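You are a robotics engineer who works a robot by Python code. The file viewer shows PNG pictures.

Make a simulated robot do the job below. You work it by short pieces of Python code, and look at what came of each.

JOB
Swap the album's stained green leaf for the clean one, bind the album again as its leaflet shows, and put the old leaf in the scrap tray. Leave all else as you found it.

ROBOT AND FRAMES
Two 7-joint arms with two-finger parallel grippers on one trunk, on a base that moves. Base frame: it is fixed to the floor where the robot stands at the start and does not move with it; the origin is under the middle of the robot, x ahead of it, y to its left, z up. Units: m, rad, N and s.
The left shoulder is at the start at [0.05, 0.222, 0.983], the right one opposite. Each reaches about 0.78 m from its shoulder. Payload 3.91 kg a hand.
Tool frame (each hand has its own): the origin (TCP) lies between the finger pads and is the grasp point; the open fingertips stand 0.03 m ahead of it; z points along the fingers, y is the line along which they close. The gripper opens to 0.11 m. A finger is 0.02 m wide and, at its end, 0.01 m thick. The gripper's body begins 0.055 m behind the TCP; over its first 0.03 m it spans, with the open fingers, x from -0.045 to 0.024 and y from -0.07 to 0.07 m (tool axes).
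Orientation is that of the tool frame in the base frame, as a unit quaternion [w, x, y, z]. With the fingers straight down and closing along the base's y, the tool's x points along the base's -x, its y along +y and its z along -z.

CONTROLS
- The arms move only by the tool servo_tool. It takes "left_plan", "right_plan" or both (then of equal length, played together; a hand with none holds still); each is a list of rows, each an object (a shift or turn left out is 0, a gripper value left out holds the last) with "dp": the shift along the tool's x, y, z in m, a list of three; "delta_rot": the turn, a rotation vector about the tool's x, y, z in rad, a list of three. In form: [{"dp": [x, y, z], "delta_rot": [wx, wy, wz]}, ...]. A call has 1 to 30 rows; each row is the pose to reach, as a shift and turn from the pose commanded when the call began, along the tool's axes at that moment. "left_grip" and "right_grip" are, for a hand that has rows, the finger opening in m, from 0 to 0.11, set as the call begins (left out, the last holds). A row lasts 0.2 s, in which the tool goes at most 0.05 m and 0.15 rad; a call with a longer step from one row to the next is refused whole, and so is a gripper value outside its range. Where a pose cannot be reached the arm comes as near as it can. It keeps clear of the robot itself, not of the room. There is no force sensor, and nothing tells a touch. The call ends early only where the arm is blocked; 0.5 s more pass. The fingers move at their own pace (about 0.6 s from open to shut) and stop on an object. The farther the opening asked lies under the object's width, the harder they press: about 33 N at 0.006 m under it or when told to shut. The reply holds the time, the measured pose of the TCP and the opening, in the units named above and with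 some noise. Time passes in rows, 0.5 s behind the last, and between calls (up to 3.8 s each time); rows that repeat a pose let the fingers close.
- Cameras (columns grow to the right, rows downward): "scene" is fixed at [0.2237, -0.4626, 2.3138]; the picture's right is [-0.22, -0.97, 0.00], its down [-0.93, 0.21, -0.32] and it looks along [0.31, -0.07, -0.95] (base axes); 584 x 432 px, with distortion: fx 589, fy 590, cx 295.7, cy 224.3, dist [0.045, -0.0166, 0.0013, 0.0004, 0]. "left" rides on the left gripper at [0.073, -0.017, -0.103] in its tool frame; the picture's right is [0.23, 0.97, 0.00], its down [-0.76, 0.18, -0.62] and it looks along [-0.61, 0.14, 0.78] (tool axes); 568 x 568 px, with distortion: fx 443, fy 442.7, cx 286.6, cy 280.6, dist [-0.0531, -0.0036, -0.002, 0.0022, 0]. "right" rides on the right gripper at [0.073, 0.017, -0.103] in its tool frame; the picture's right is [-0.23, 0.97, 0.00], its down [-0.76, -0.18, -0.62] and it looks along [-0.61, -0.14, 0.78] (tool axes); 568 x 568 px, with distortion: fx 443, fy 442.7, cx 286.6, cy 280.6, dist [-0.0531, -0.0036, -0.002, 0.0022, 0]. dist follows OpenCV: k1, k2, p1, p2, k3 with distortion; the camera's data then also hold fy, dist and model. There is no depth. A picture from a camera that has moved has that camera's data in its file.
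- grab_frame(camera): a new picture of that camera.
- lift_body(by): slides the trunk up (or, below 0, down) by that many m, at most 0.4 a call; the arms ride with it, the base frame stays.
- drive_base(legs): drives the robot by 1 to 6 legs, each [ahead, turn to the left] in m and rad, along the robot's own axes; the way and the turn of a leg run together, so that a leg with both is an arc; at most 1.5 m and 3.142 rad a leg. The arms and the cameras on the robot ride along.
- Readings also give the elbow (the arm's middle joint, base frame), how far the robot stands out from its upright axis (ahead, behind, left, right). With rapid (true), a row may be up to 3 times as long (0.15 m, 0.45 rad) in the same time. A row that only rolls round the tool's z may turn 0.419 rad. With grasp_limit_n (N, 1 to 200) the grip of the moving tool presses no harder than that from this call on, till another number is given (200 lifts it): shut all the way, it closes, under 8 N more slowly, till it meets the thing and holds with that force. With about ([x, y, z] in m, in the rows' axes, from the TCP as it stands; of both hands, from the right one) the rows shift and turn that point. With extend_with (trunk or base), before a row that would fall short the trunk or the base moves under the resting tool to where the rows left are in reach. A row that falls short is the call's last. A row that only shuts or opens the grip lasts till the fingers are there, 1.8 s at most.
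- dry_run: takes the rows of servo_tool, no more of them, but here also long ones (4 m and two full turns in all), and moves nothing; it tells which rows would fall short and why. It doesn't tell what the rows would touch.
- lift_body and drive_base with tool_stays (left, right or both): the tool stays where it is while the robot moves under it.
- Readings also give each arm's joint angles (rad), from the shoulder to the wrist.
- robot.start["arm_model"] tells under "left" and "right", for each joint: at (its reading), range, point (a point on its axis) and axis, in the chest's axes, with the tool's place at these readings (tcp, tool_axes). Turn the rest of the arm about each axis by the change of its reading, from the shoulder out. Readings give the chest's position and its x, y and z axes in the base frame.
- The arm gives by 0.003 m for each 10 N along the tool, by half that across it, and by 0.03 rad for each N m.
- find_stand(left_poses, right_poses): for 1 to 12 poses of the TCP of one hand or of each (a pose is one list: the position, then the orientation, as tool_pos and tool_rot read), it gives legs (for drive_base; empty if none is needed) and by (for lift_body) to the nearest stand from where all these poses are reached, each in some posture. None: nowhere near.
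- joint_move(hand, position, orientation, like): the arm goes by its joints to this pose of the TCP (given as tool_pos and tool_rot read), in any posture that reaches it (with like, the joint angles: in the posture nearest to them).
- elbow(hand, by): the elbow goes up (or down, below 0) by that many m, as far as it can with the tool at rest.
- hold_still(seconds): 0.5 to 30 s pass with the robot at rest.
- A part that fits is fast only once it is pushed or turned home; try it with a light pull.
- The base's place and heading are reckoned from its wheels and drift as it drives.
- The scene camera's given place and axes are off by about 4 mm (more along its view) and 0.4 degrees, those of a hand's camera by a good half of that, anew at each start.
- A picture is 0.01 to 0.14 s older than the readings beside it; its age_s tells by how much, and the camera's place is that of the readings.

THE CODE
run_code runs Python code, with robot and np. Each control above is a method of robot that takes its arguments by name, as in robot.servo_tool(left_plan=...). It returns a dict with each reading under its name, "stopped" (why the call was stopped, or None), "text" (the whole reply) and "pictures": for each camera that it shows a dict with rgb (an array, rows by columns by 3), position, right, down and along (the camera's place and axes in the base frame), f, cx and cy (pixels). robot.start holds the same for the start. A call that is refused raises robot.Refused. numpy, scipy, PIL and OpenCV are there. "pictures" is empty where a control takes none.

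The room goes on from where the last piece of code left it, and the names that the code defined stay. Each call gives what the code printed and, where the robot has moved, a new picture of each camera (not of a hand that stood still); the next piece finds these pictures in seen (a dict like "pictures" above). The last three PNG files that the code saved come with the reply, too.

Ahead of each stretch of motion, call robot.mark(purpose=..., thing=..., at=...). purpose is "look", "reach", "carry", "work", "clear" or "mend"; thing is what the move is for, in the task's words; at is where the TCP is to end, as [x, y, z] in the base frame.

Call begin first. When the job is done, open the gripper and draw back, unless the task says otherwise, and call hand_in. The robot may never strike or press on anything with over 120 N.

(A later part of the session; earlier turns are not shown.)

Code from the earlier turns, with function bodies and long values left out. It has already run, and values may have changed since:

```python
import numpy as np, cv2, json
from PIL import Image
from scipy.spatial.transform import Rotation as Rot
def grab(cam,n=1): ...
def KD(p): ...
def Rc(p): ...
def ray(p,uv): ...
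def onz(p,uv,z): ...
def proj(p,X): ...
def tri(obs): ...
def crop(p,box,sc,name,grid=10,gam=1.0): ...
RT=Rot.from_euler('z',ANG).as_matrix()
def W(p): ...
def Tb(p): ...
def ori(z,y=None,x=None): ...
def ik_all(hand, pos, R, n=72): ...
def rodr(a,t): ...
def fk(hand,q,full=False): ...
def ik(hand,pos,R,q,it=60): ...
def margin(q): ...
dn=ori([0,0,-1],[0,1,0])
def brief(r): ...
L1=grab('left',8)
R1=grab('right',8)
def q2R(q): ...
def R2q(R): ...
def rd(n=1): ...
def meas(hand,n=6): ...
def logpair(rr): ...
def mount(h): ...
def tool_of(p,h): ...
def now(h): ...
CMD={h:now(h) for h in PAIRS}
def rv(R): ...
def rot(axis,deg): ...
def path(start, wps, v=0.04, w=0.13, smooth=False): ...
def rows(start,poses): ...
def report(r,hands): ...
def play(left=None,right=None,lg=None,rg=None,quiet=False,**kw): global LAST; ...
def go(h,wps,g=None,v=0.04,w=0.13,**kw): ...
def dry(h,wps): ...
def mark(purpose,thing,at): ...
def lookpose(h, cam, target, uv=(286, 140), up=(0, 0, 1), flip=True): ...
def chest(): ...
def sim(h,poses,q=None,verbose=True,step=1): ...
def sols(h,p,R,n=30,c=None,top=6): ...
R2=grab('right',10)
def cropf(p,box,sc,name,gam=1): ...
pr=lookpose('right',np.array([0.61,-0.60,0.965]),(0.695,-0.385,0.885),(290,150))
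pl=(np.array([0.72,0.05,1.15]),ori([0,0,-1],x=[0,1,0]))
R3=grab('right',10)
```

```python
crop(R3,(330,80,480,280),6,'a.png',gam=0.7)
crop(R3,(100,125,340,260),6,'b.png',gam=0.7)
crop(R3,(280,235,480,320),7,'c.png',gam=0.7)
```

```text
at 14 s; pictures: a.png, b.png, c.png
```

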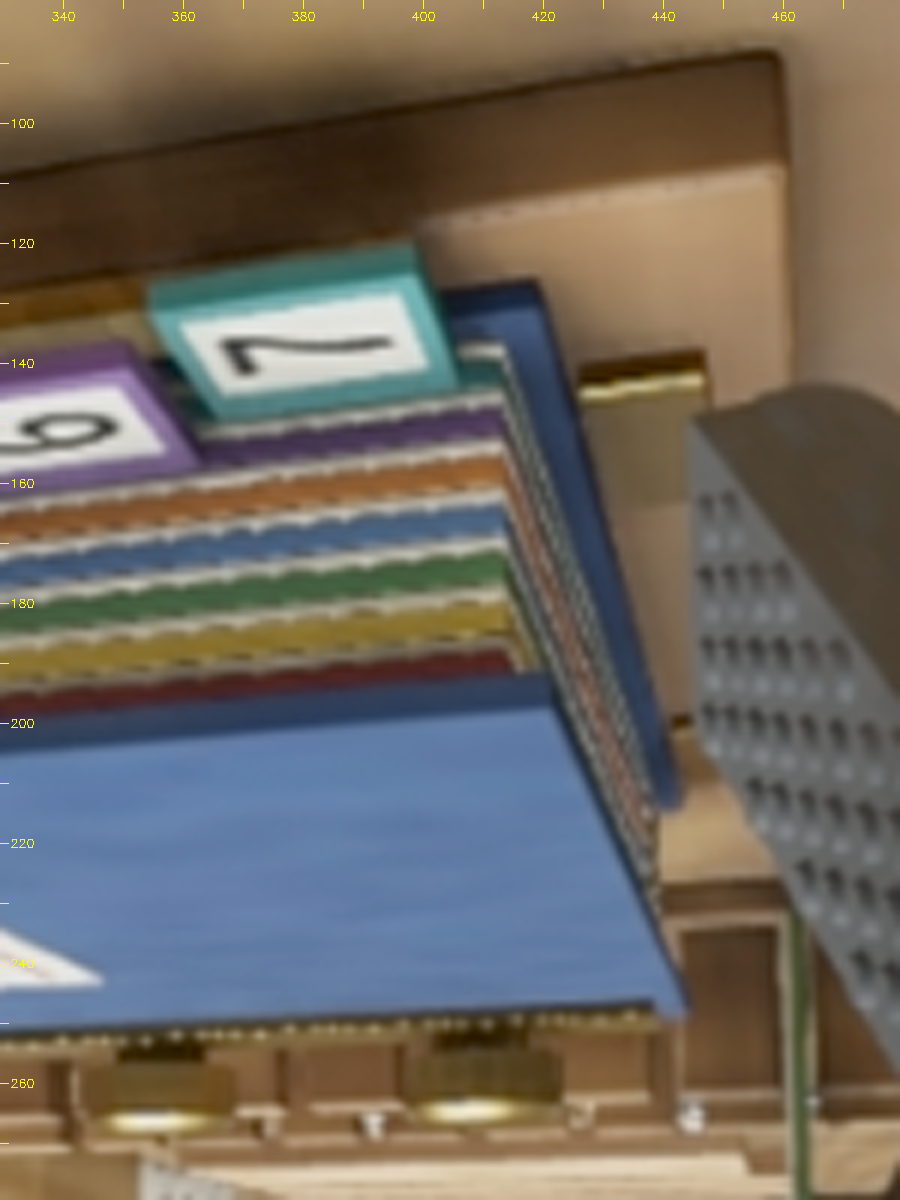

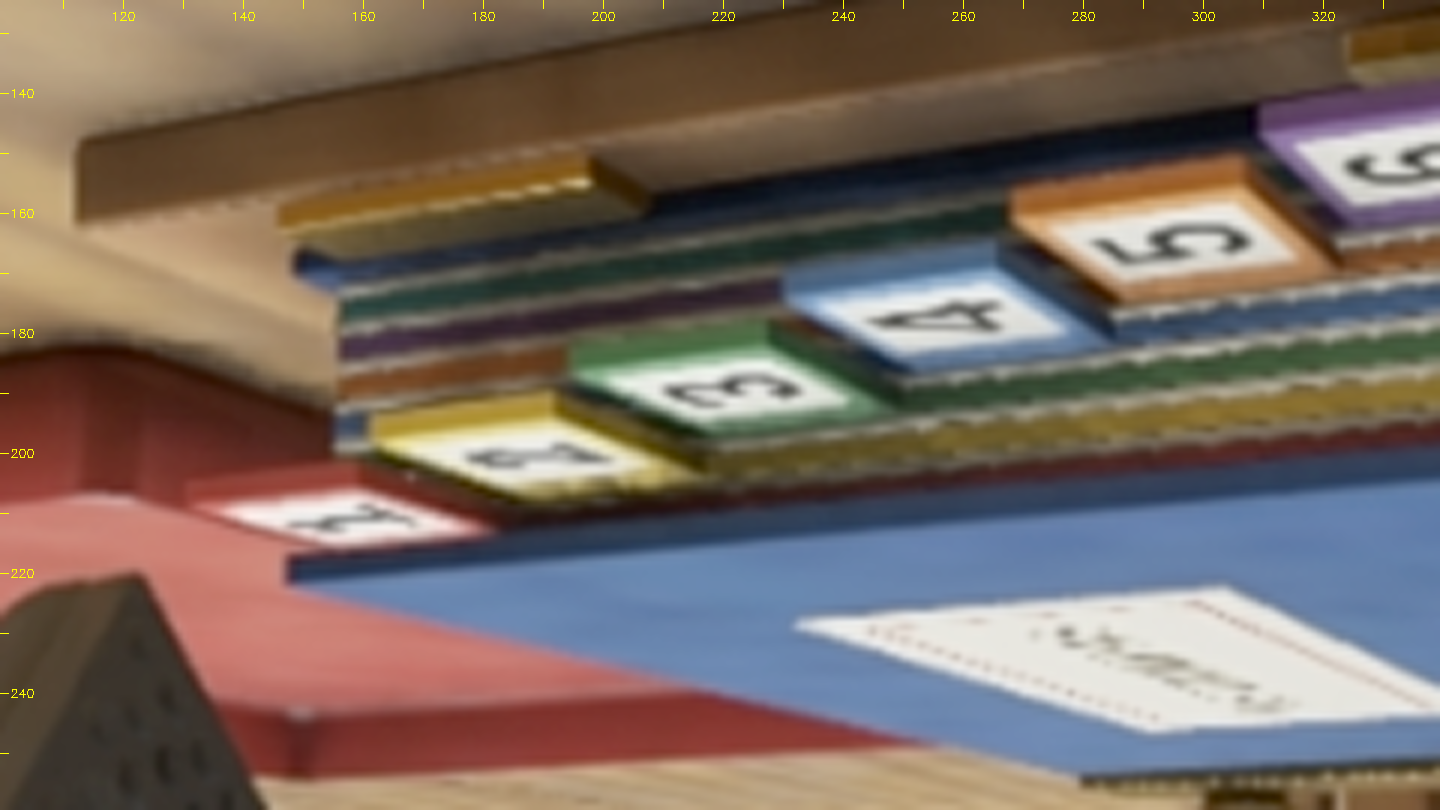

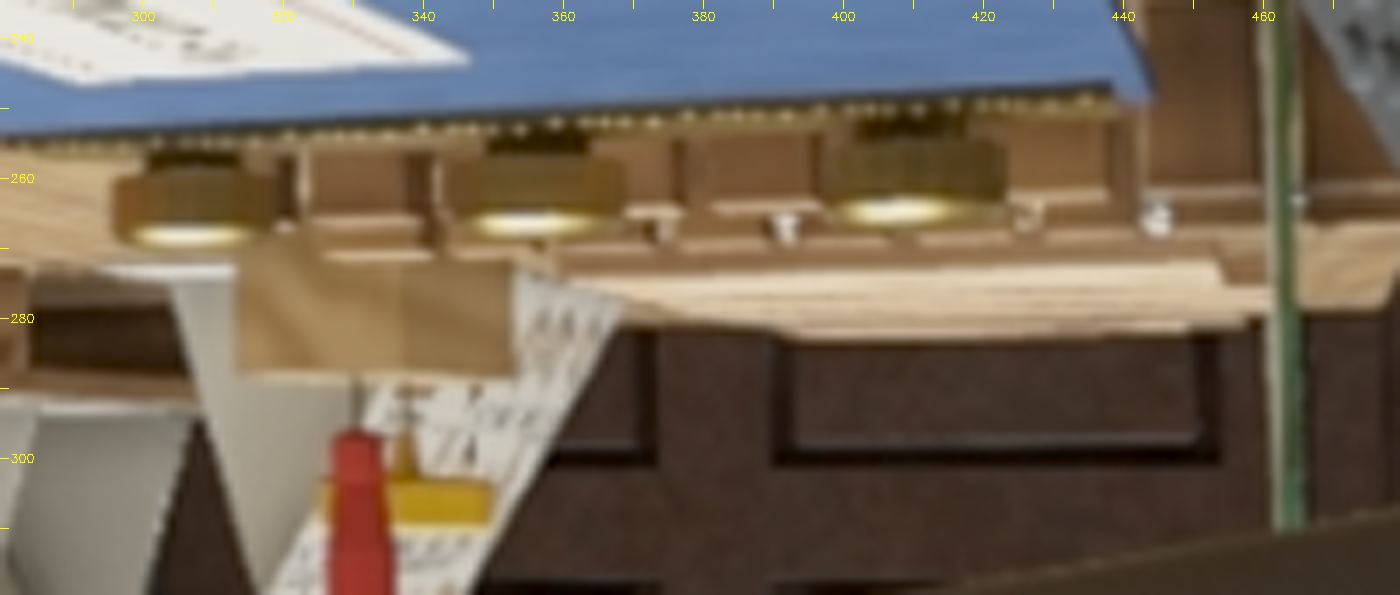

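```python
def T3(obs):
    X,res=tri(obs); return Tb(X),[tuple(r) for r in res]
def onzT(p,uv,z): return Tb(onz(p,uv,z))
def projT(p,X): return proj(p,np.atleast_2d(X)@RT.T)
def onplane(p,uv,ax,val):
    o,d=ray(p,uv); o=Tb(o);d=Tb(d); return o+d*(val-o[ax])/d[ax]
C={'cover NR':((160,32.7),(421.5,197)),'cover FR':((148.3,212.7),(147.5,221.5)),'cover NL':((434,103.5),(444.5,248.5)),'cover FL':((368,257.5),(279,253.5)),
'label NR':((199.5,136),(304,222)),'label FR':((193,188.3),(232,228.5)),'label NL':((317.5,163.3),(346.8,243.3)),'label FL':((302.7,212),(292,246.7)),
'tab7 N':((140.5,29.3),(399,125)),'tab7 F':((138.3,55),(355,131.5)),'tab3 N':((130.7,136.2),(227.5,182)),'tab3 F':((129.5,156),(194.5,185.7)),
'tab1 N':((127.5,182),(159,205.5)),'tab1 F':((126.5,200.5),(131,208.3)),'tab2 N':((128.7,159.7),(192,194.3)),
'back NR':((169.3,26.5),(420,130.5)),'back NL':((424.3,93),(443.5,213.5)),
'k3':((407,140.3),(409.5,264.3)),'k2':((384.3,194),(355.5,266)),'k1':((364.5,240.5),(307,267.7))}
for k,(a,b) in C.items(): print(k,*T3([(L1,a),(R3,b)]))
```

```text
cover NR [ 0.6287 -0.3677  0.9107] [(np.float64(-0.3), np.float64(1.8)), (np.float64(2.8), np.float64(-0.8))]
cover FR [ 0.8044 -0.3662  0.9119] [(np.float64(0.1), np.float64(-0.1)), (np.float64(-0.2), np.float64(0.1))]
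cover NL [ 0.628  -0.119   0.9105] [(np.float64(-0.8), np.float64(2.0)), (np.float64(1.8), np.float64(-0.4))]
cover FL [ 0.8116 -0.1166  0.9071] [(np.float64(-2.1), np.float64(3.4)), (np.float64(3.5), np.float64(-1.6))]
label NR [ 0.7089 -0.3234  0.9113] [(np.float64(-0.3), np.float64(0.7)), (np.float64(0.9), np.float64(-0.4))]
label FR [ 0.7643 -0.3228  0.9124] [(np.float64(-0.1), np.float64(0.2)), (np.float64(0.3), np.float64(-0.2))]
label NL [ 0.7093 -0.2064  0.9116] [(np.float64(-0.6), np.float64(1.3)), (np.float64(1.4), np.float64(-0.5))]
label FL [ 0.764  -0.2062  0.9127] [(np.float64(-0.1), np.float64(0.2)), (np.float64(0.3), np.float64(-0.1))]
tab7 N [ 0.6361 -0.3916  0.8811] [(np.float64(-0.3), np.float64(1.7)), (np.float64(3.0), np.float64(-1.0))]
tab7 F [ 0.6576 -0.3921  0.8816] [(np.float64(-0.2), np.float64(0.9)), (np.float64(1.6), np.float64(-0.6))]
tab3 N [ 0.7293 -0.391   0.8992] [(np.float64(-0.0), np.float64(0.1)), (np.float64(0.1), np.float64(-0.1))]
tab3 F [ 0.7504 -0.3914  0.8993] [(np.float64(-0.0), np.float64(0.0)), (np.float64(0.0), np.float64(-0.0))]
tab1 N [ 0.7755 -0.3904  0.9081] [(np.float64(-0.1), np.float64(0.2)), (np.float64(0.3), np.float64(-0.2))]
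tab1 F [ 0.797  -0.3905  0.9083] [(np.float64(0.2), np.float64(-0.2)), (np.float64(-0.4), np.float64(0.2))]
tab2 N [ 0.7524 -0.3909  0.9038] [(np.float64(-0.0), np.float64(0.0)), (np.float64(0.0), np.float64(-0.0))]
back NR [ 0.6289 -0.3672  0.876 ] [(np.float64(-0.2), np.float64(1.6)), (np.float64(2.6), np.float64(-0.8))]
back NL [ 0.6286 -0.1186  0.8741] [(np.float64(-0.6), np.float64(1.8)), (np.float64(1.7), np.float64(-0.4))]
k3 [ 0.6616 -0.1352  0.927 ] [(np.float64(-0.8), np.float64(1.9)), (np.float64(1.8), np.float64(-0.5))]
k2 [ 0.718  -0.1354  0.9272] [(np.float64(-0.7), np.float64(1.4)), (np.float64(1.3), np.float64(-0.5))]
k1 [ 0.7736 -0.1356  0.9279] [(np.float64(-0.3), np.float64(0.5)), (np.float64(0.5), np.float64(-0.2))]
at 14 s; pictures: none, as the robot has not moved
```

```python
print('table z',onplane(R3,(459,88),1,-0.379),onplane(R3,(460,107.5),1,-0.379))
print(T3([(R3,(460,107.5)),(L1,(159.5,-1))]))
for uv in [(413,137),(413,146),(413.3,154.5),(413.5,162.5),(413.5,171),(414,179),(414.3,187)]: print(onplane(R3,uv,1,-0.3635))
Rtab=ori([0,1,0],x=[-1,0,0])
print('tab2');sols('right',(0.763,-0.40,0.92),Rtab,top=4)
print('rack tab');sols('right',(0.61,0.02,0.985),ori([0,1,0],x=[0,0,-1]),top=4)
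print('rack tab up');sols('right',(0.61,0.02,1.06),ori([0,1,0],x=[0,0,-1]),top=4)
for yaw in (0,-30,-45):
    z=rot([0,0,1],yaw)@np.array([1,0,0])
    for y in (1,-1):
        print('left near',yaw,y); sols('left',(0.65,-0.25,0.925),ori(z,y=[0,0,y]),top=3)
for k in (0.7736,0.6616):
    print('right knob',k); sols('right',(k,-0.1355,0.947),dn,top=4)
    print('left knob',k); sols('left',(k,-0.1355,0.947),dn,top=4)
```

```text
table z [ 0.6107 -0.379   0.8622] [ 0.6105 -0.379   0.8719]
(array([ 0.6094, -0.3788,  0.8716]), [(np.float64(2.5), np.float64(-0.7)), (np.float64(-0.1), np.float64(1.5))])
[ 0.6342 -0.3635  0.8778]
[ 0.6343 -0.3635  0.8827]
[ 0.6342 -0.3635  0.8872]
[ 0.6342 -0.3635  0.8915]
[ 0.6342 -0.3635  0.896 ]
[ 0.6341 -0.3635  0.9003]
[ 0.634  -0.3635  0.9045]
tab2
   [ 0.58  0.61 -0.52  1.22  2.33 -1.37 -0.01] m0.53 elbow [ 0.48 -0.63  0.94]
   [ 0.5   0.42 -0.18  1.22  2.02 -1.54  0.11] m0.46 elbow [ 0.47 -0.59  0.91]
   [ 0.49  0.33 -0.04  1.22  1.89 -1.63  0.15] m0.37 elbow [ 0.48 -0.57  0.9 ]
   [ 0.5   0.21  0.13  1.22  1.72 -1.75  0.18] m0.26 elbow [ 0.48 -0.54  0.89]
rack tab
   [ 1.09  0.03 -1.56  1.56  0.    0.02  1.08] m0.43 elbow [ 0.59 -0.46  1.  ]
   [ 1.13  0.03 -1.61  1.56  1.21  0.05 -0.08] m0.43 elbow [ 0.59 -0.46  1.01]
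   [ 1.04  0.02 -1.52  1.56 -1.18  0.05  2.23] m0.43 elbow [ 0.58 -0.46  0.99]
   [ 0.97  0.02 -1.44  1.56 -1.47  0.12  2.44] m0.42 elbow [ 0.57 -0.46  0.97]
rack tab up
   [ 1.32  0.03 -1.58  1.66 -0.15 -0.08  1.48] m0.43 elbow [ 0.61 -0.46  1.06]
   [ 1.3   0.03 -1.56  1.66  0.14 -0.08  1.16] m0.43 elbow [ 0.61 -0.46  1.06]
   [ 1.37  0.03 -1.63  1.66 -0.66 -0.1   2.03] m0.43 elbow [ 0.62 -0.46  1.08]
   [ 0.91 -0.05 -1.17  1.66  1.2  -0.42 -0.28] m0.35 elbow [ 0.56 -0.44  0.96]
left near 0 1
   [ 0.56  0.28 -1.55  2.06 -1.01 -1.65 -0.18] m0.36 elbow [0.47 0.04 0.89]
   [-0.25 -0.05 -0.85  2.06 -1.44 -0.8  -0.49] m0.35 elbow [ 0.26 -0.06  0.85]
   [-0.36 -0.16 -0.76  2.06 -1.52 -0.64 -0.52] m0.24 elbow [ 0.23 -0.09  0.86]
left near 0 -1
   [-0.09  0.07 -0.99  2.06  1.79  1.01 -0.45] m0.46 elbow [ 0.3  -0.02  0.84]
   [-0.23 -0.03 -0.87  2.06 -1.43 -0.83  2.65] m0.35 elbow [ 0.26 -0.05  0.84]
   [-0.26 -0.06 -0.84  2.06  1.69  0.78 -0.5 ] m0.34 elbow [ 0.25 -0.06  0.85]
left near -30 1
   [-0.3   0.08 -0.57  2.21 -0.08 -0.34 -1.59] m0.30 elbow [ 0.24 -0.02  0.85]
   [-0.26  0.14 -0.61  2.22 -0.24 -0.35 -1.38] m0.30 elbow [0.26 0.   0.85]
   [-0.31  0.06 -0.55  2.22 -0.02 -0.34 -1.66] m0.30 elbow [ 0.24 -0.02  0.85]
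left near -30 -1
   [-0.02  0.4  -0.86  2.22 -0.75 -0.54  2.5 ] m0.30 elbow [0.32 0.07 0.86]
   [ 0.04  0.45 -0.93  2.22 -0.8  -0.59  2.61] m0.30 elbow [0.34 0.09 0.86]
   [-0.03  0.4  -0.86  2.22 -0.75 -0.53  2.5 ] m0.30 elbow [0.32 0.07 0.86]
left near -45 1
   [-0.05  0.43 -0.67  2.2   0.22 -0.29 -1.49] m0.32 elbow [0.32 0.08 0.86]
   [ 0.02  0.5  -0.75  2.2  -0.04 -0.29 -1.16] m0.32 elbow [0.33 0.1  0.87]
   [ 0.09  0.56 -0.84  2.2  -0.29 -0.3  -0.86] m0.32 elbow [0.35 0.12 0.88]
left near -45 -1
   [ 0.12  0.58 -0.87  2.2  -0.37 -0.31  2.39] m0.32 elbow [0.36 0.12 0.88]
   [ 0.2   0.63 -0.96  2.2   2.58  0.35 -0.51] m0.28 elbow [0.38 0.13 0.89]
   [ 1.13  0.71 -1.98  2.2  -0.97 -0.92 -2.74] m0.26 elbow [0.53 0.15 1.03]
right knob 0.7736
   [ 1.56 -0.28 -1.53  0.71  1.53 -1.59  1.01] m0.12 elbow [ 0.6  -0.37  1.13]
   [ 1.54 -0.28 -1.49  0.71 -1.66  1.61 -2.14] m0.12 elbow [ 0.6  -0.37  1.13]
   [ 1.41 -0.31 -1.18  0.71  1.14 -1.73  0.97] m0.09 elbow [ 0.6  -0.36  1.1 ]
   [ 1.4  -0.31 -1.15  0.71  1.1  -1.74  0.97] m0.09 elbow [ 0.6  -0.36  1.1 ]
left knob 0.7736
   [ 1.8   0.42 -1.91  1.43 -1.33  1.36 -2.21] m0.64 elbow [0.59 0.08 1.19]
   [ 1.7   0.45 -1.77  1.43  1.71 -1.45  0.95] m0.56 elbow [0.59 0.09 1.17]
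   [ 1.38  0.43 -1.27  1.43 -1.78  1.76 -2.2 ] m0.25 elbow [0.59 0.08 1.09]
   [ 1.33  0.42 -1.2   1.43  1.31 -1.8   0.93] m0.21 elbow [0.59 0.08 1.08]
right knob 0.6616
   [ 1.5  -0.1  -1.49  1.38 -1.66  1.65 -1.66] m0.30 elbow [ 0.62 -0.42  1.12]
   [ 1.85 -0.14 -1.89  1.38 -1.22  1.29 -1.71] m0.26 elbow [ 0.61 -0.41  1.21]
   [ 2.   -0.21 -2.07  1.38  2.16 -1.14  1.35] m0.20 elbow [ 0.59 -0.39  1.25]
   [ 1.3  -0.14 -1.25  1.38  1.23 -1.85  1.44] m0.16 elbow [ 0.61 -0.41  1.06]
left knob 0.6616
   [ 1.59  0.64 -1.59  1.96  1.58 -1.56  1.3 ] m0.45 elbow [0.57 0.14 1.14]
   [ 1.47  0.64 -1.45  1.96 -1.62  1.66 -1.84] m0.35 elbow [0.56 0.14 1.11]
   [ 1.29  0.6  -1.24  1.96 -1.72  1.81 -1.86] m0.20 elbow [0.56 0.13 1.07]
   [ 1.24  0.59 -1.18  1.96  1.38 -1.86  1.27] m0.15 elbow [0.56 0.12 1.06]
at 14 s; pictures: none, as the robot has not moved
```

```python
crop(R1,(420,130,568,320),6,'a.png',gam=0.5)
crop(R1,(0,205,170,400),6,'b.png',gam=0.5)
crop(L1,(0,130,140,330),6,'c.png',gam=0.5)
```

```text
at 14 s; pictures: a.png, b.png, c.png
```

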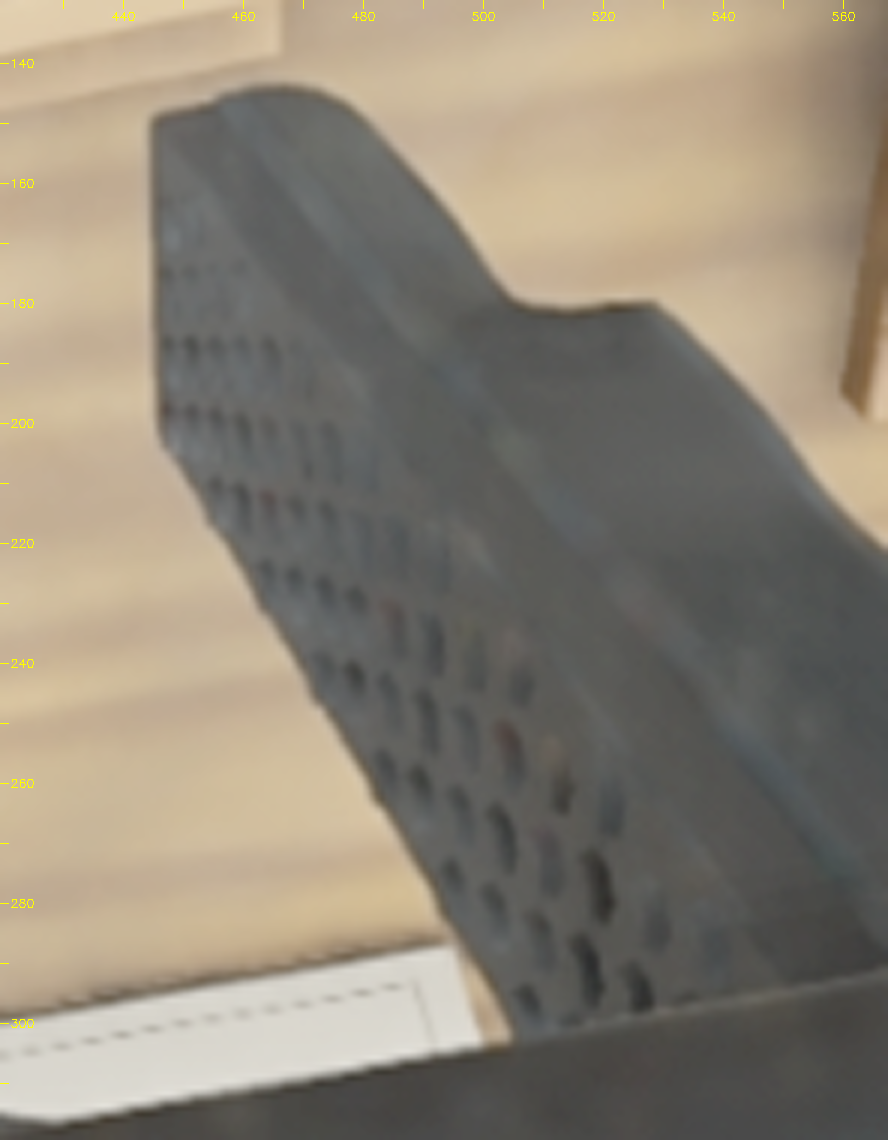

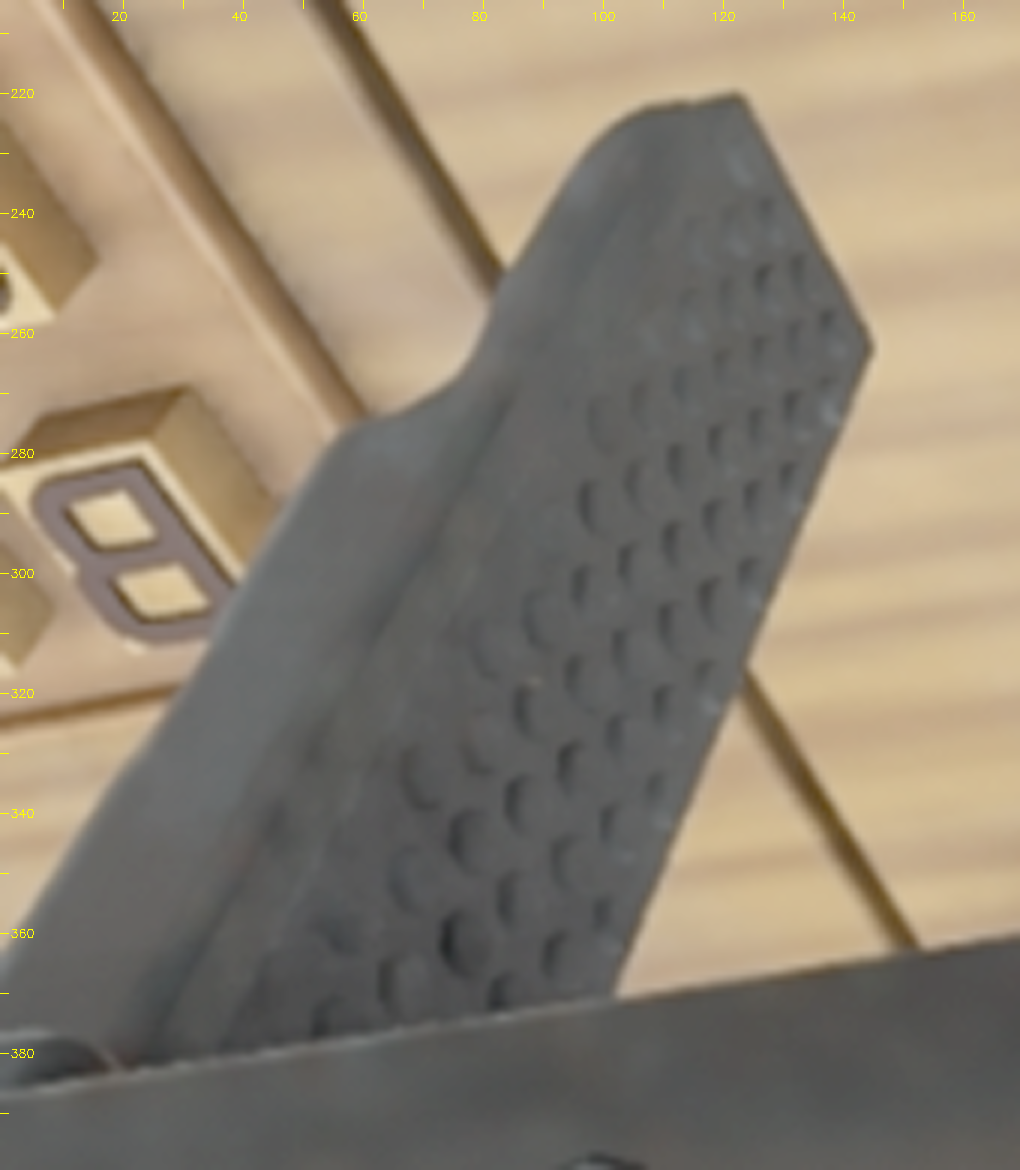

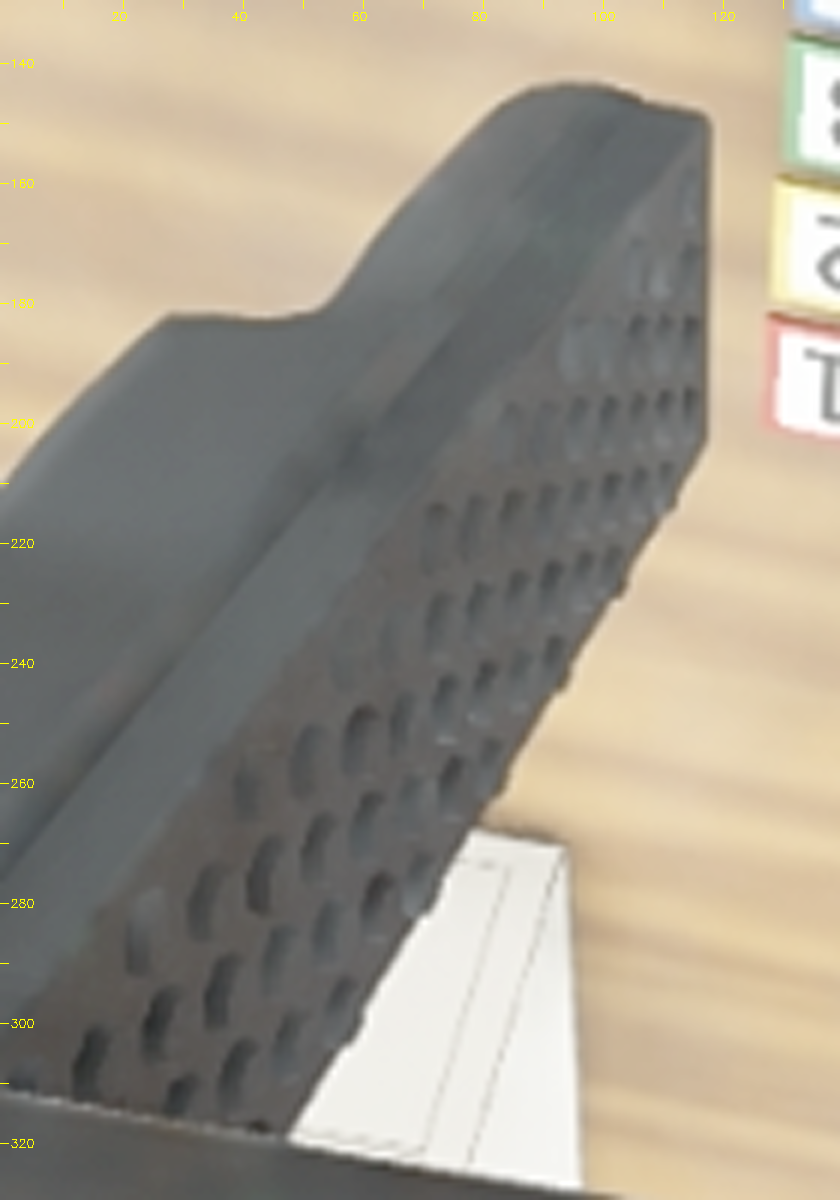

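```python
def toolcam(h,p):
    t,Rm=mount(h); q=dict(p); q['position']=t; q['right'],q['down'],q['along']=Rm.T; return q
def tplane(q,uv,ax,val):
    o,d=ray(q,uv); return o+d*(val-o[ax])/d[ax]
tr=toolcam('right',R1); tl=toolcam('left',L1)
print('right pad +y'); 
for uv in [(444.6,149),(446,203),(504,303),(545,291)]: print(uv,tplane(tr,uv,1,0.055))
print('right pad -y'); 
for uv in [(123,220),(145,262.5),(102,370),(37,380)]: print(uv,tplane(tr,uv,1,-0.055))
print('left pad -y'); 
for uv in [(117.7,149),(117.2,202.5),(48,319),(0,303)]: print(uv,tplane(tl,uv,1,-0.055))
print('outline')
for uv in [(444.6,149),(467,143.5),(479,148),(494,166),(505,179),(529,180),(550,203),(567,220)]: print(uv,tplane(tr,uv,0,0.009))
for uv in [(123,220),(107,222),(97,229),(84,250),(76,268),(57,276),(30,318),(0,365)]: print(uv,tplane(tr,uv,0,0.009))
```

```text
right pad +y
(444.6, 149) [0.0065 0.055  0.0367]
(446, 203) [-0.0136  0.055   0.036 ]
(504, 303) [-0.0133  0.055  -0.0178]
(545, 291) [ 0.0064  0.055  -0.0359]
right pad -y
(123, 220) [ 0.0103 -0.055   0.0274]
(145, 262.5) [-0.008  -0.055   0.0271]
(102, 370) [-0.0085 -0.055  -0.0231]
(37, 380) [ 0.01   -0.055  -0.0413]
left pad -y
(117.7, 149) [ 0.0125 -0.055   0.0233]
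(117.2, 202.5) [-0.0056 -0.055   0.0227]
(48, 319) [-0.0063 -0.055  -0.0307]
(0, 303) [ 0.0127 -0.055  -0.0462]
outline
(444.6, 149) [0.009  0.0536 0.0315]
(467, 143.5) [0.009  0.0608 0.0322]
(479, 148) [0.009  0.0629 0.0274]
(494, 166) [0.009  0.0627 0.0143]
(505, 179) [0.009  0.0626 0.006 ]
(529, 180) [0.009  0.0678 0.0031]
(550, 203) [ 0.009   0.0676 -0.0092]
(567, 220) [ 0.009   0.0678 -0.0172]
(123, 220) [ 0.009  -0.0565  0.0302]
(107, 222) [ 0.009  -0.0632  0.0314]
(97, 229) [ 0.009  -0.0658  0.0277]
(84, 250) [ 0.009  -0.0658  0.0148]
(76, 268) [ 0.009  -0.0645  0.0046]
(57, 276) [ 0.009  -0.0702  0.0023]
(30, 318) [ 0.009  -0.0702 -0.0165]
(0, 365) [ 0.009  -0.0704 -0.0334]
at 14 s; pictures: none, as the robot has not moved
```

```python
pl=(np.array([0.60,0.11,1.14]),rot([0,0,1],5)@dn)
PL=path(CMD['left'],[pl])
sim('left',PL,step=3); dry('left',[pl])
k3=np.array([0.6616,-0.1355,0.927])
wr=[(np.array([0.66,-0.36,1.01]),Rot.from_rotvec(rv(dn@CMD['right'][1].T)*0.5).as_matrix()@CMD['right'][1]),(k3+[0,0,0.075],dn)]
PR=path(CMD['right'],wr)
sim('right',PR,step=3); dry('right',wr)
print(len(PL),len(PR))
for uv in [(292,218.5),(360,205),(298.5,251),(365,238),(283,220),(369,203)]: print(onzT(R1,uv,0.875))
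```

```text
0 [ 0.611 -0.224  1.214] e0.0000 [ 2.04  0.25 -1.21  1.57 -1.07  2.01 -1.62] elbow [0.57 0.03 1.27]
3 [ 0.607 -0.112  1.189] e0.0000 [ 2.01  0.64 -1.24  1.84 -1.03  2.01 -1.73] elbow [0.54 0.14 1.25]
6 [ 0.604 -0.001  1.165] e0.0000 [ 2.08  1.01 -1.4   1.95 -1.05  2.01 -2.01] elbow [0.46 0.22 1.22]
9 [0.6  0.11 1.14] e0.0001 [ 2.35  1.3  -1.78  1.91 -1.18  2.01 -2.39] elbow [0.39 0.25 1.2 ]
every row is in reach
0 [ 0.658 -0.465  0.962] e0.0001 [ 0.66  1.43 -0.77  2.2   1.81 -0.83 -0.72] elbow [ 0.37 -0.77  1.1 ]
3 [ 0.659 -0.412  0.986] e0.0001 [ 0.9   1.15 -0.8   2.31  1.41 -1.21  0.08] elbow [ 0.44 -0.74  1.06]
6 [ 0.66 -0.36  1.01] e0.0000 [ 1.15  0.79 -0.92  2.25  1.32 -1.63  0.64] elbow [ 0.53 -0.67  1.06]
9 [ 0.661 -0.264  1.007] e0.0000 [ 1.29  0.35 -1.09  1.99  1.26 -1.85  1.11] elbow [ 0.6  -0.55  1.07]
12 [ 0.661 -0.168  1.003] e0.0000 [ 1.37 -0.04 -1.16  1.55  1.28 -1.94  1.4 ] elbow [ 0.62 -0.44  1.08]
13 [ 0.662 -0.136  1.002] e0.0000 [ 1.39 -0.17 -1.17  1.36  1.29 -1.94  1.45] elbow [ 0.61 -0.4   1.09]
right hand would fall short: row 5, 6, 7, 8 (row 5: the arm would meet the other arm; short by 0.013 m and 0.052 rad; another posture of the arm reaches the last pose; with extend_with the robot looks for a place from which the rows are in reach)
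10 14
[ 0.7846 -0.669   0.875 ]
[ 0.7838 -0.5962  0.875 ]
[ 0.8274 -0.6704  0.875 ]
[ 0.8259 -0.5954  0.875 ]
[ 0.7844 -0.6788  0.875 ]
[ 0.7834 -0.5868  0.875 ]
at 14 s; pictures: scene
```

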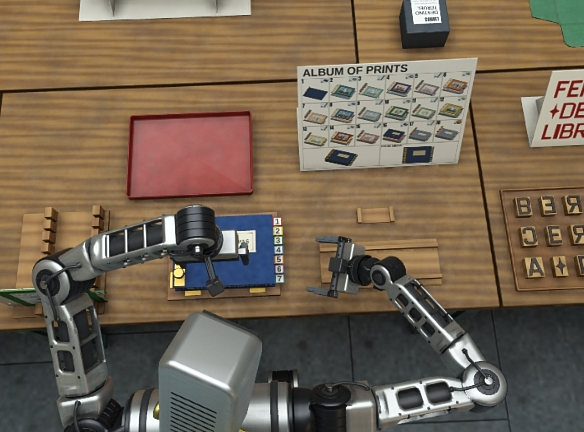

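```python
def dry2(PL,PR):
    n=max(len(PL),len(PR)); a=PL+[PL[-1]]*(n-len(PL)); b=PR+[PR[-1]]*(n-len(PR))
    t=robot.dry_run(left_plan=rows(CMD['left'],a),right_plan=rows(CMD['right'],b))['text']; print(t[:900]); return 'short' not in t
if dry2(PL,PR):
    mark('reach','knob',k3+[0,0,0.075])
    play(left=PL,right=PR,rg=0.045)
    R4=grab('right',6); L4=grab('left',6)
```

```text
every row is in reach
t=17.3
 left at [0.6015 0.1097 1.1405] err(mm) [ 1.5 -0.3  0.5] rot(deg) [-0.  -0.2 -0.2] open 0.1100 q [ 2.36  1.3  -1.78  1.9  -1.17  2.01 -2.4 ]
 right at [ 0.6628 -0.1357  1.0009] err(mm) [ 1.2 -0.2 -1.1] rot(deg) [-0.3  0.1 -0.2] open 0.0447 q [ 1.55 -0.12 -1.35  1.35  1.5  -1.79  1.48] chest [ 0.271 -0.252  1.132]
at 17 s; pictures: scene, right, left
```

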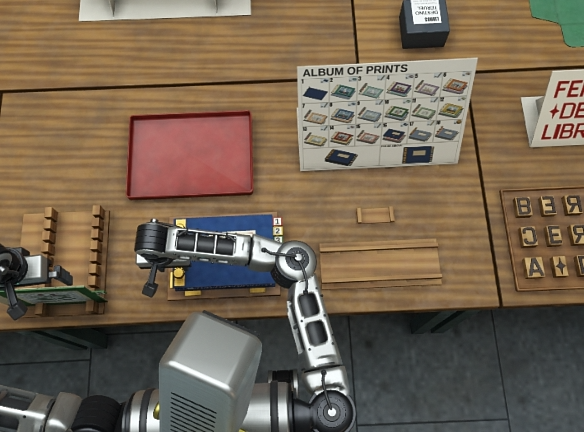

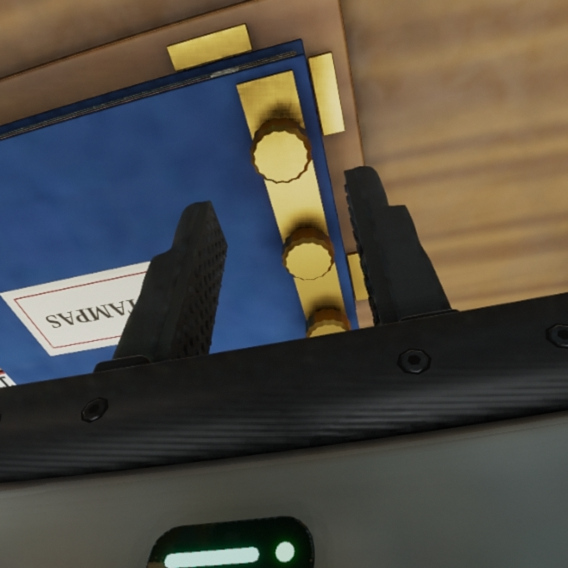

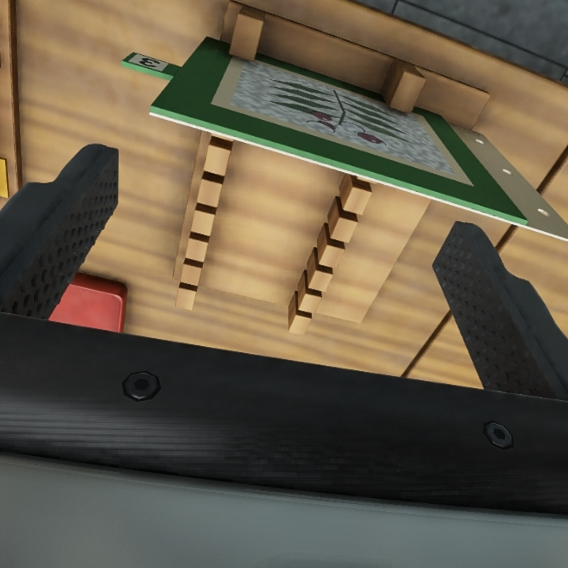

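```python
crop(R4,(150,10,400,340),4,'a.png',gam=0.8)
crop(L4,(110,0,400,250),4,'b.png',gam=0.8)
crop(L4,(370,50,568,260),5,'c.png',gam=0.8)
```

```text
at 17 s; pictures: a.png, b.png, c.png
```

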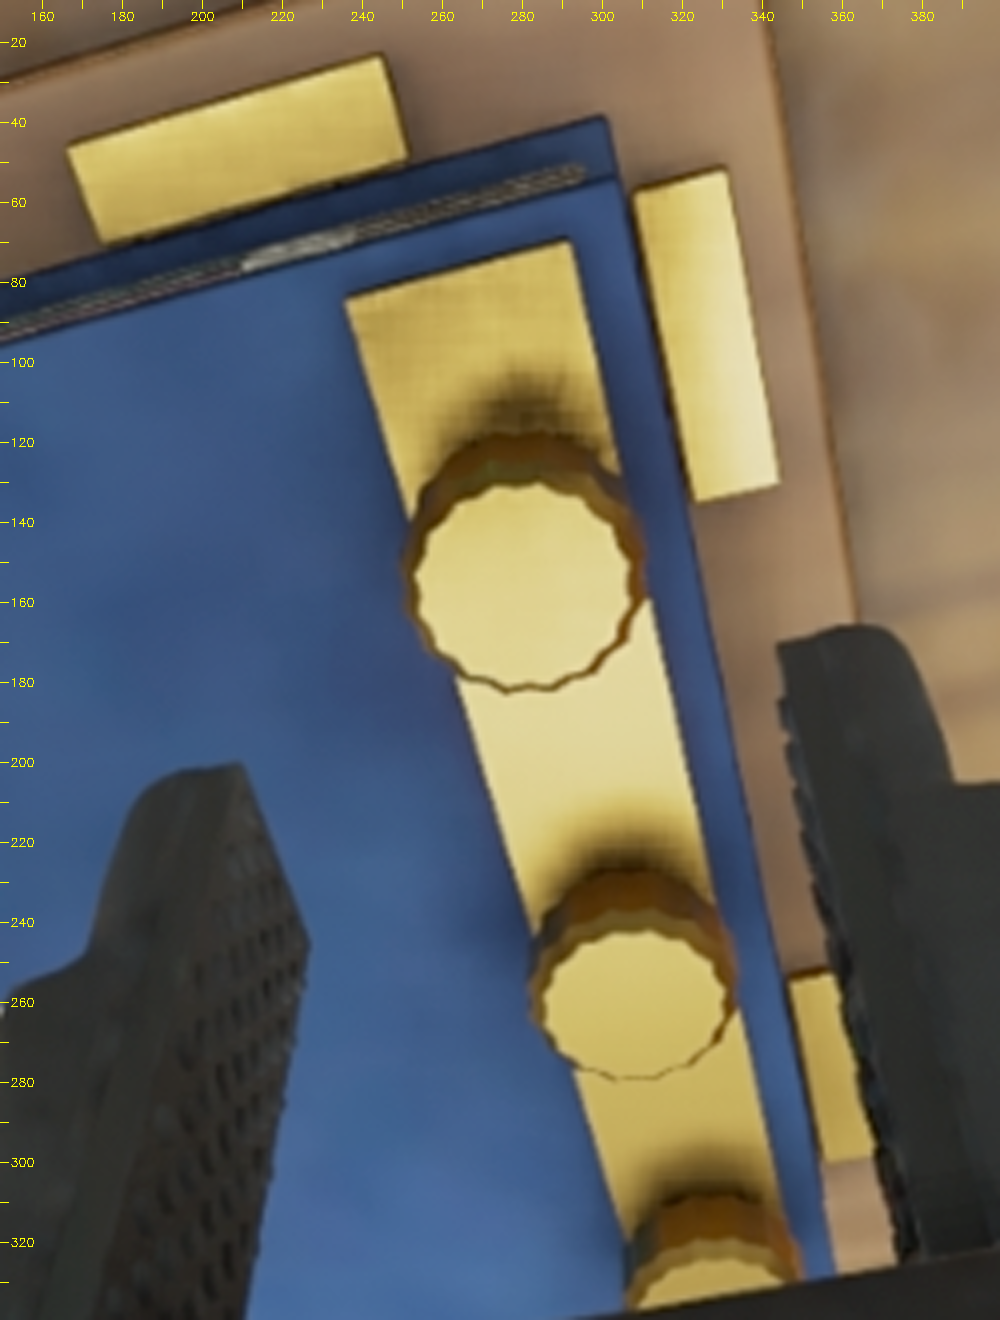

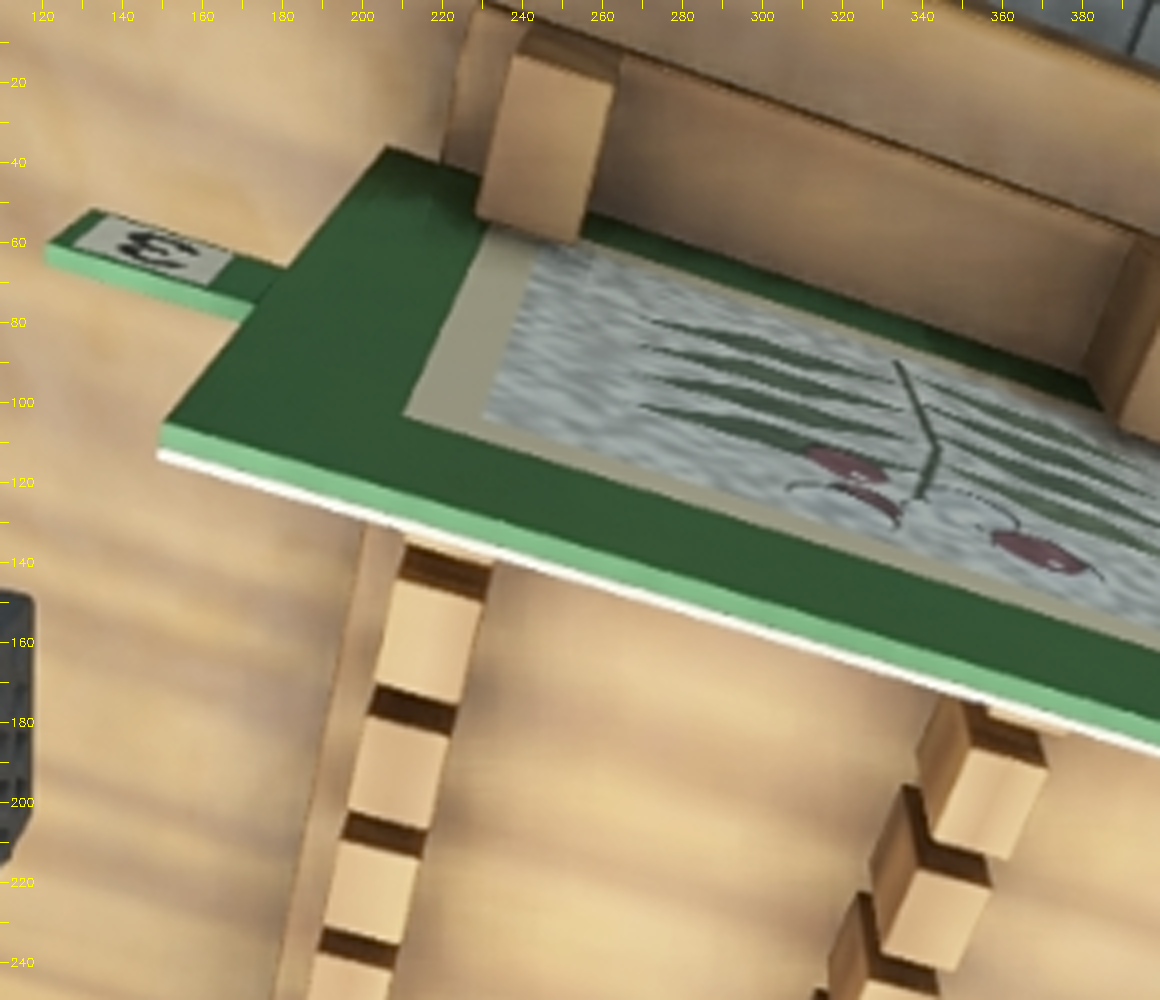

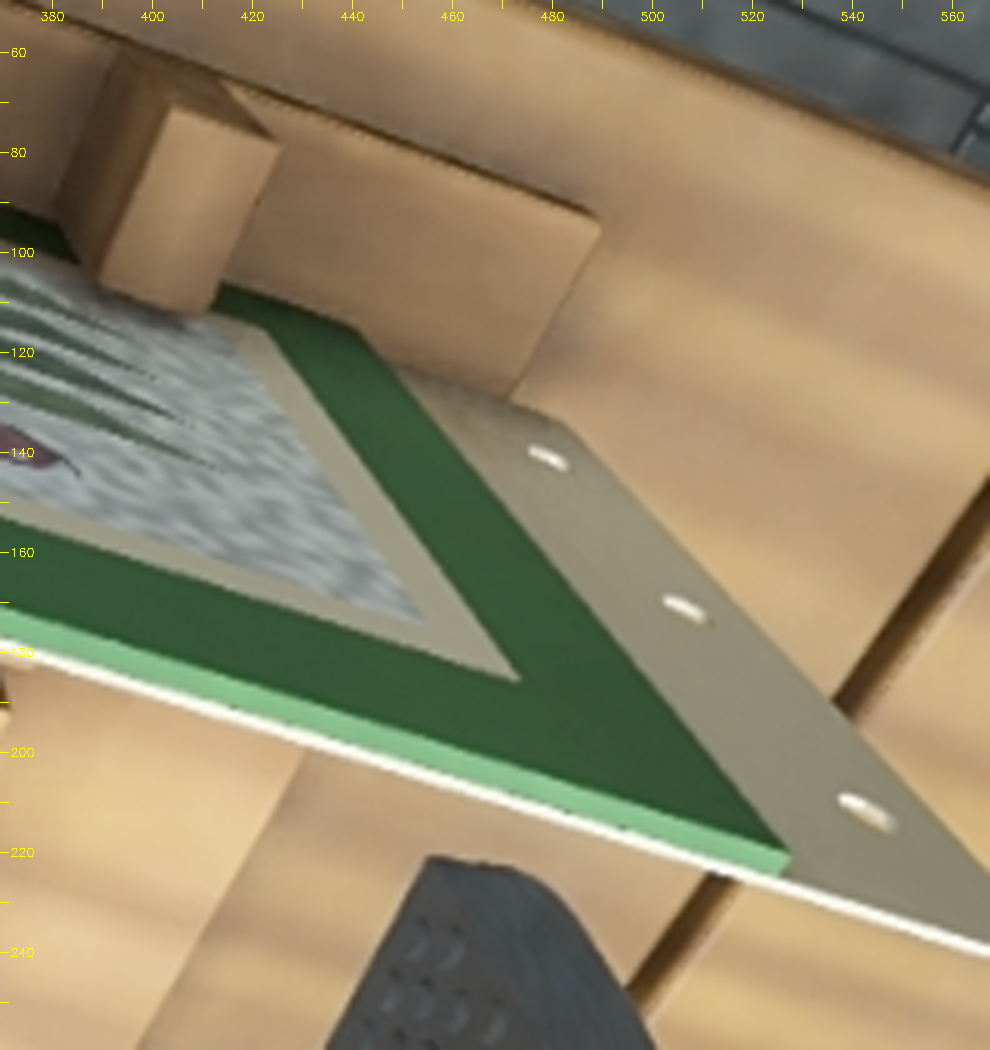

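```python
from scipy.optimize import least_squares
V={'L1':(L1,'left'),'R3':(R3,'right'),'R4':(R4,'right'),'L4':(L4,'left'),'R1':(R1,'right'),'R2':(R2,'right')}
OBS={}
def ob(name,**kw):
    OBS.setdefault(name,{}).update(kw)
for k,(a,b) in C.items():
    if k!='cover FL': ob(k,L1=a,R3=b)
ob('cover NL',R4=(304,54)); ob('back NL',R4=(300.7,39.2)); ob('k3',R4=(280.3,155.7)); ob('k2',R4=(307.7,260.3))
ob('bar NL',L1=(428,107),R4=(291.5,69.5)); ob('bar NR',L1=(403,100.5),R4=(235.5,84.5))
ob('stop1a',L1=(367.5,62.2),R4=(166.2,46.7)); ob('stop1b',L1=(407,72.7),R4=(245,23.3))
ob('stop2a',L1=(197.7,17.5),R3=(446.7,141.5))
crop(R4,(0,250,160,400),6,'a.png',gam=0.8)
crop(L1,(0,0,70,130),8,'b.png',gam=0.8)
crop(R3,(0,0,380,80),4,'c.png',gam=0.8)
```

```text
at 17 s; pictures: a.png, b.png, c.png
```

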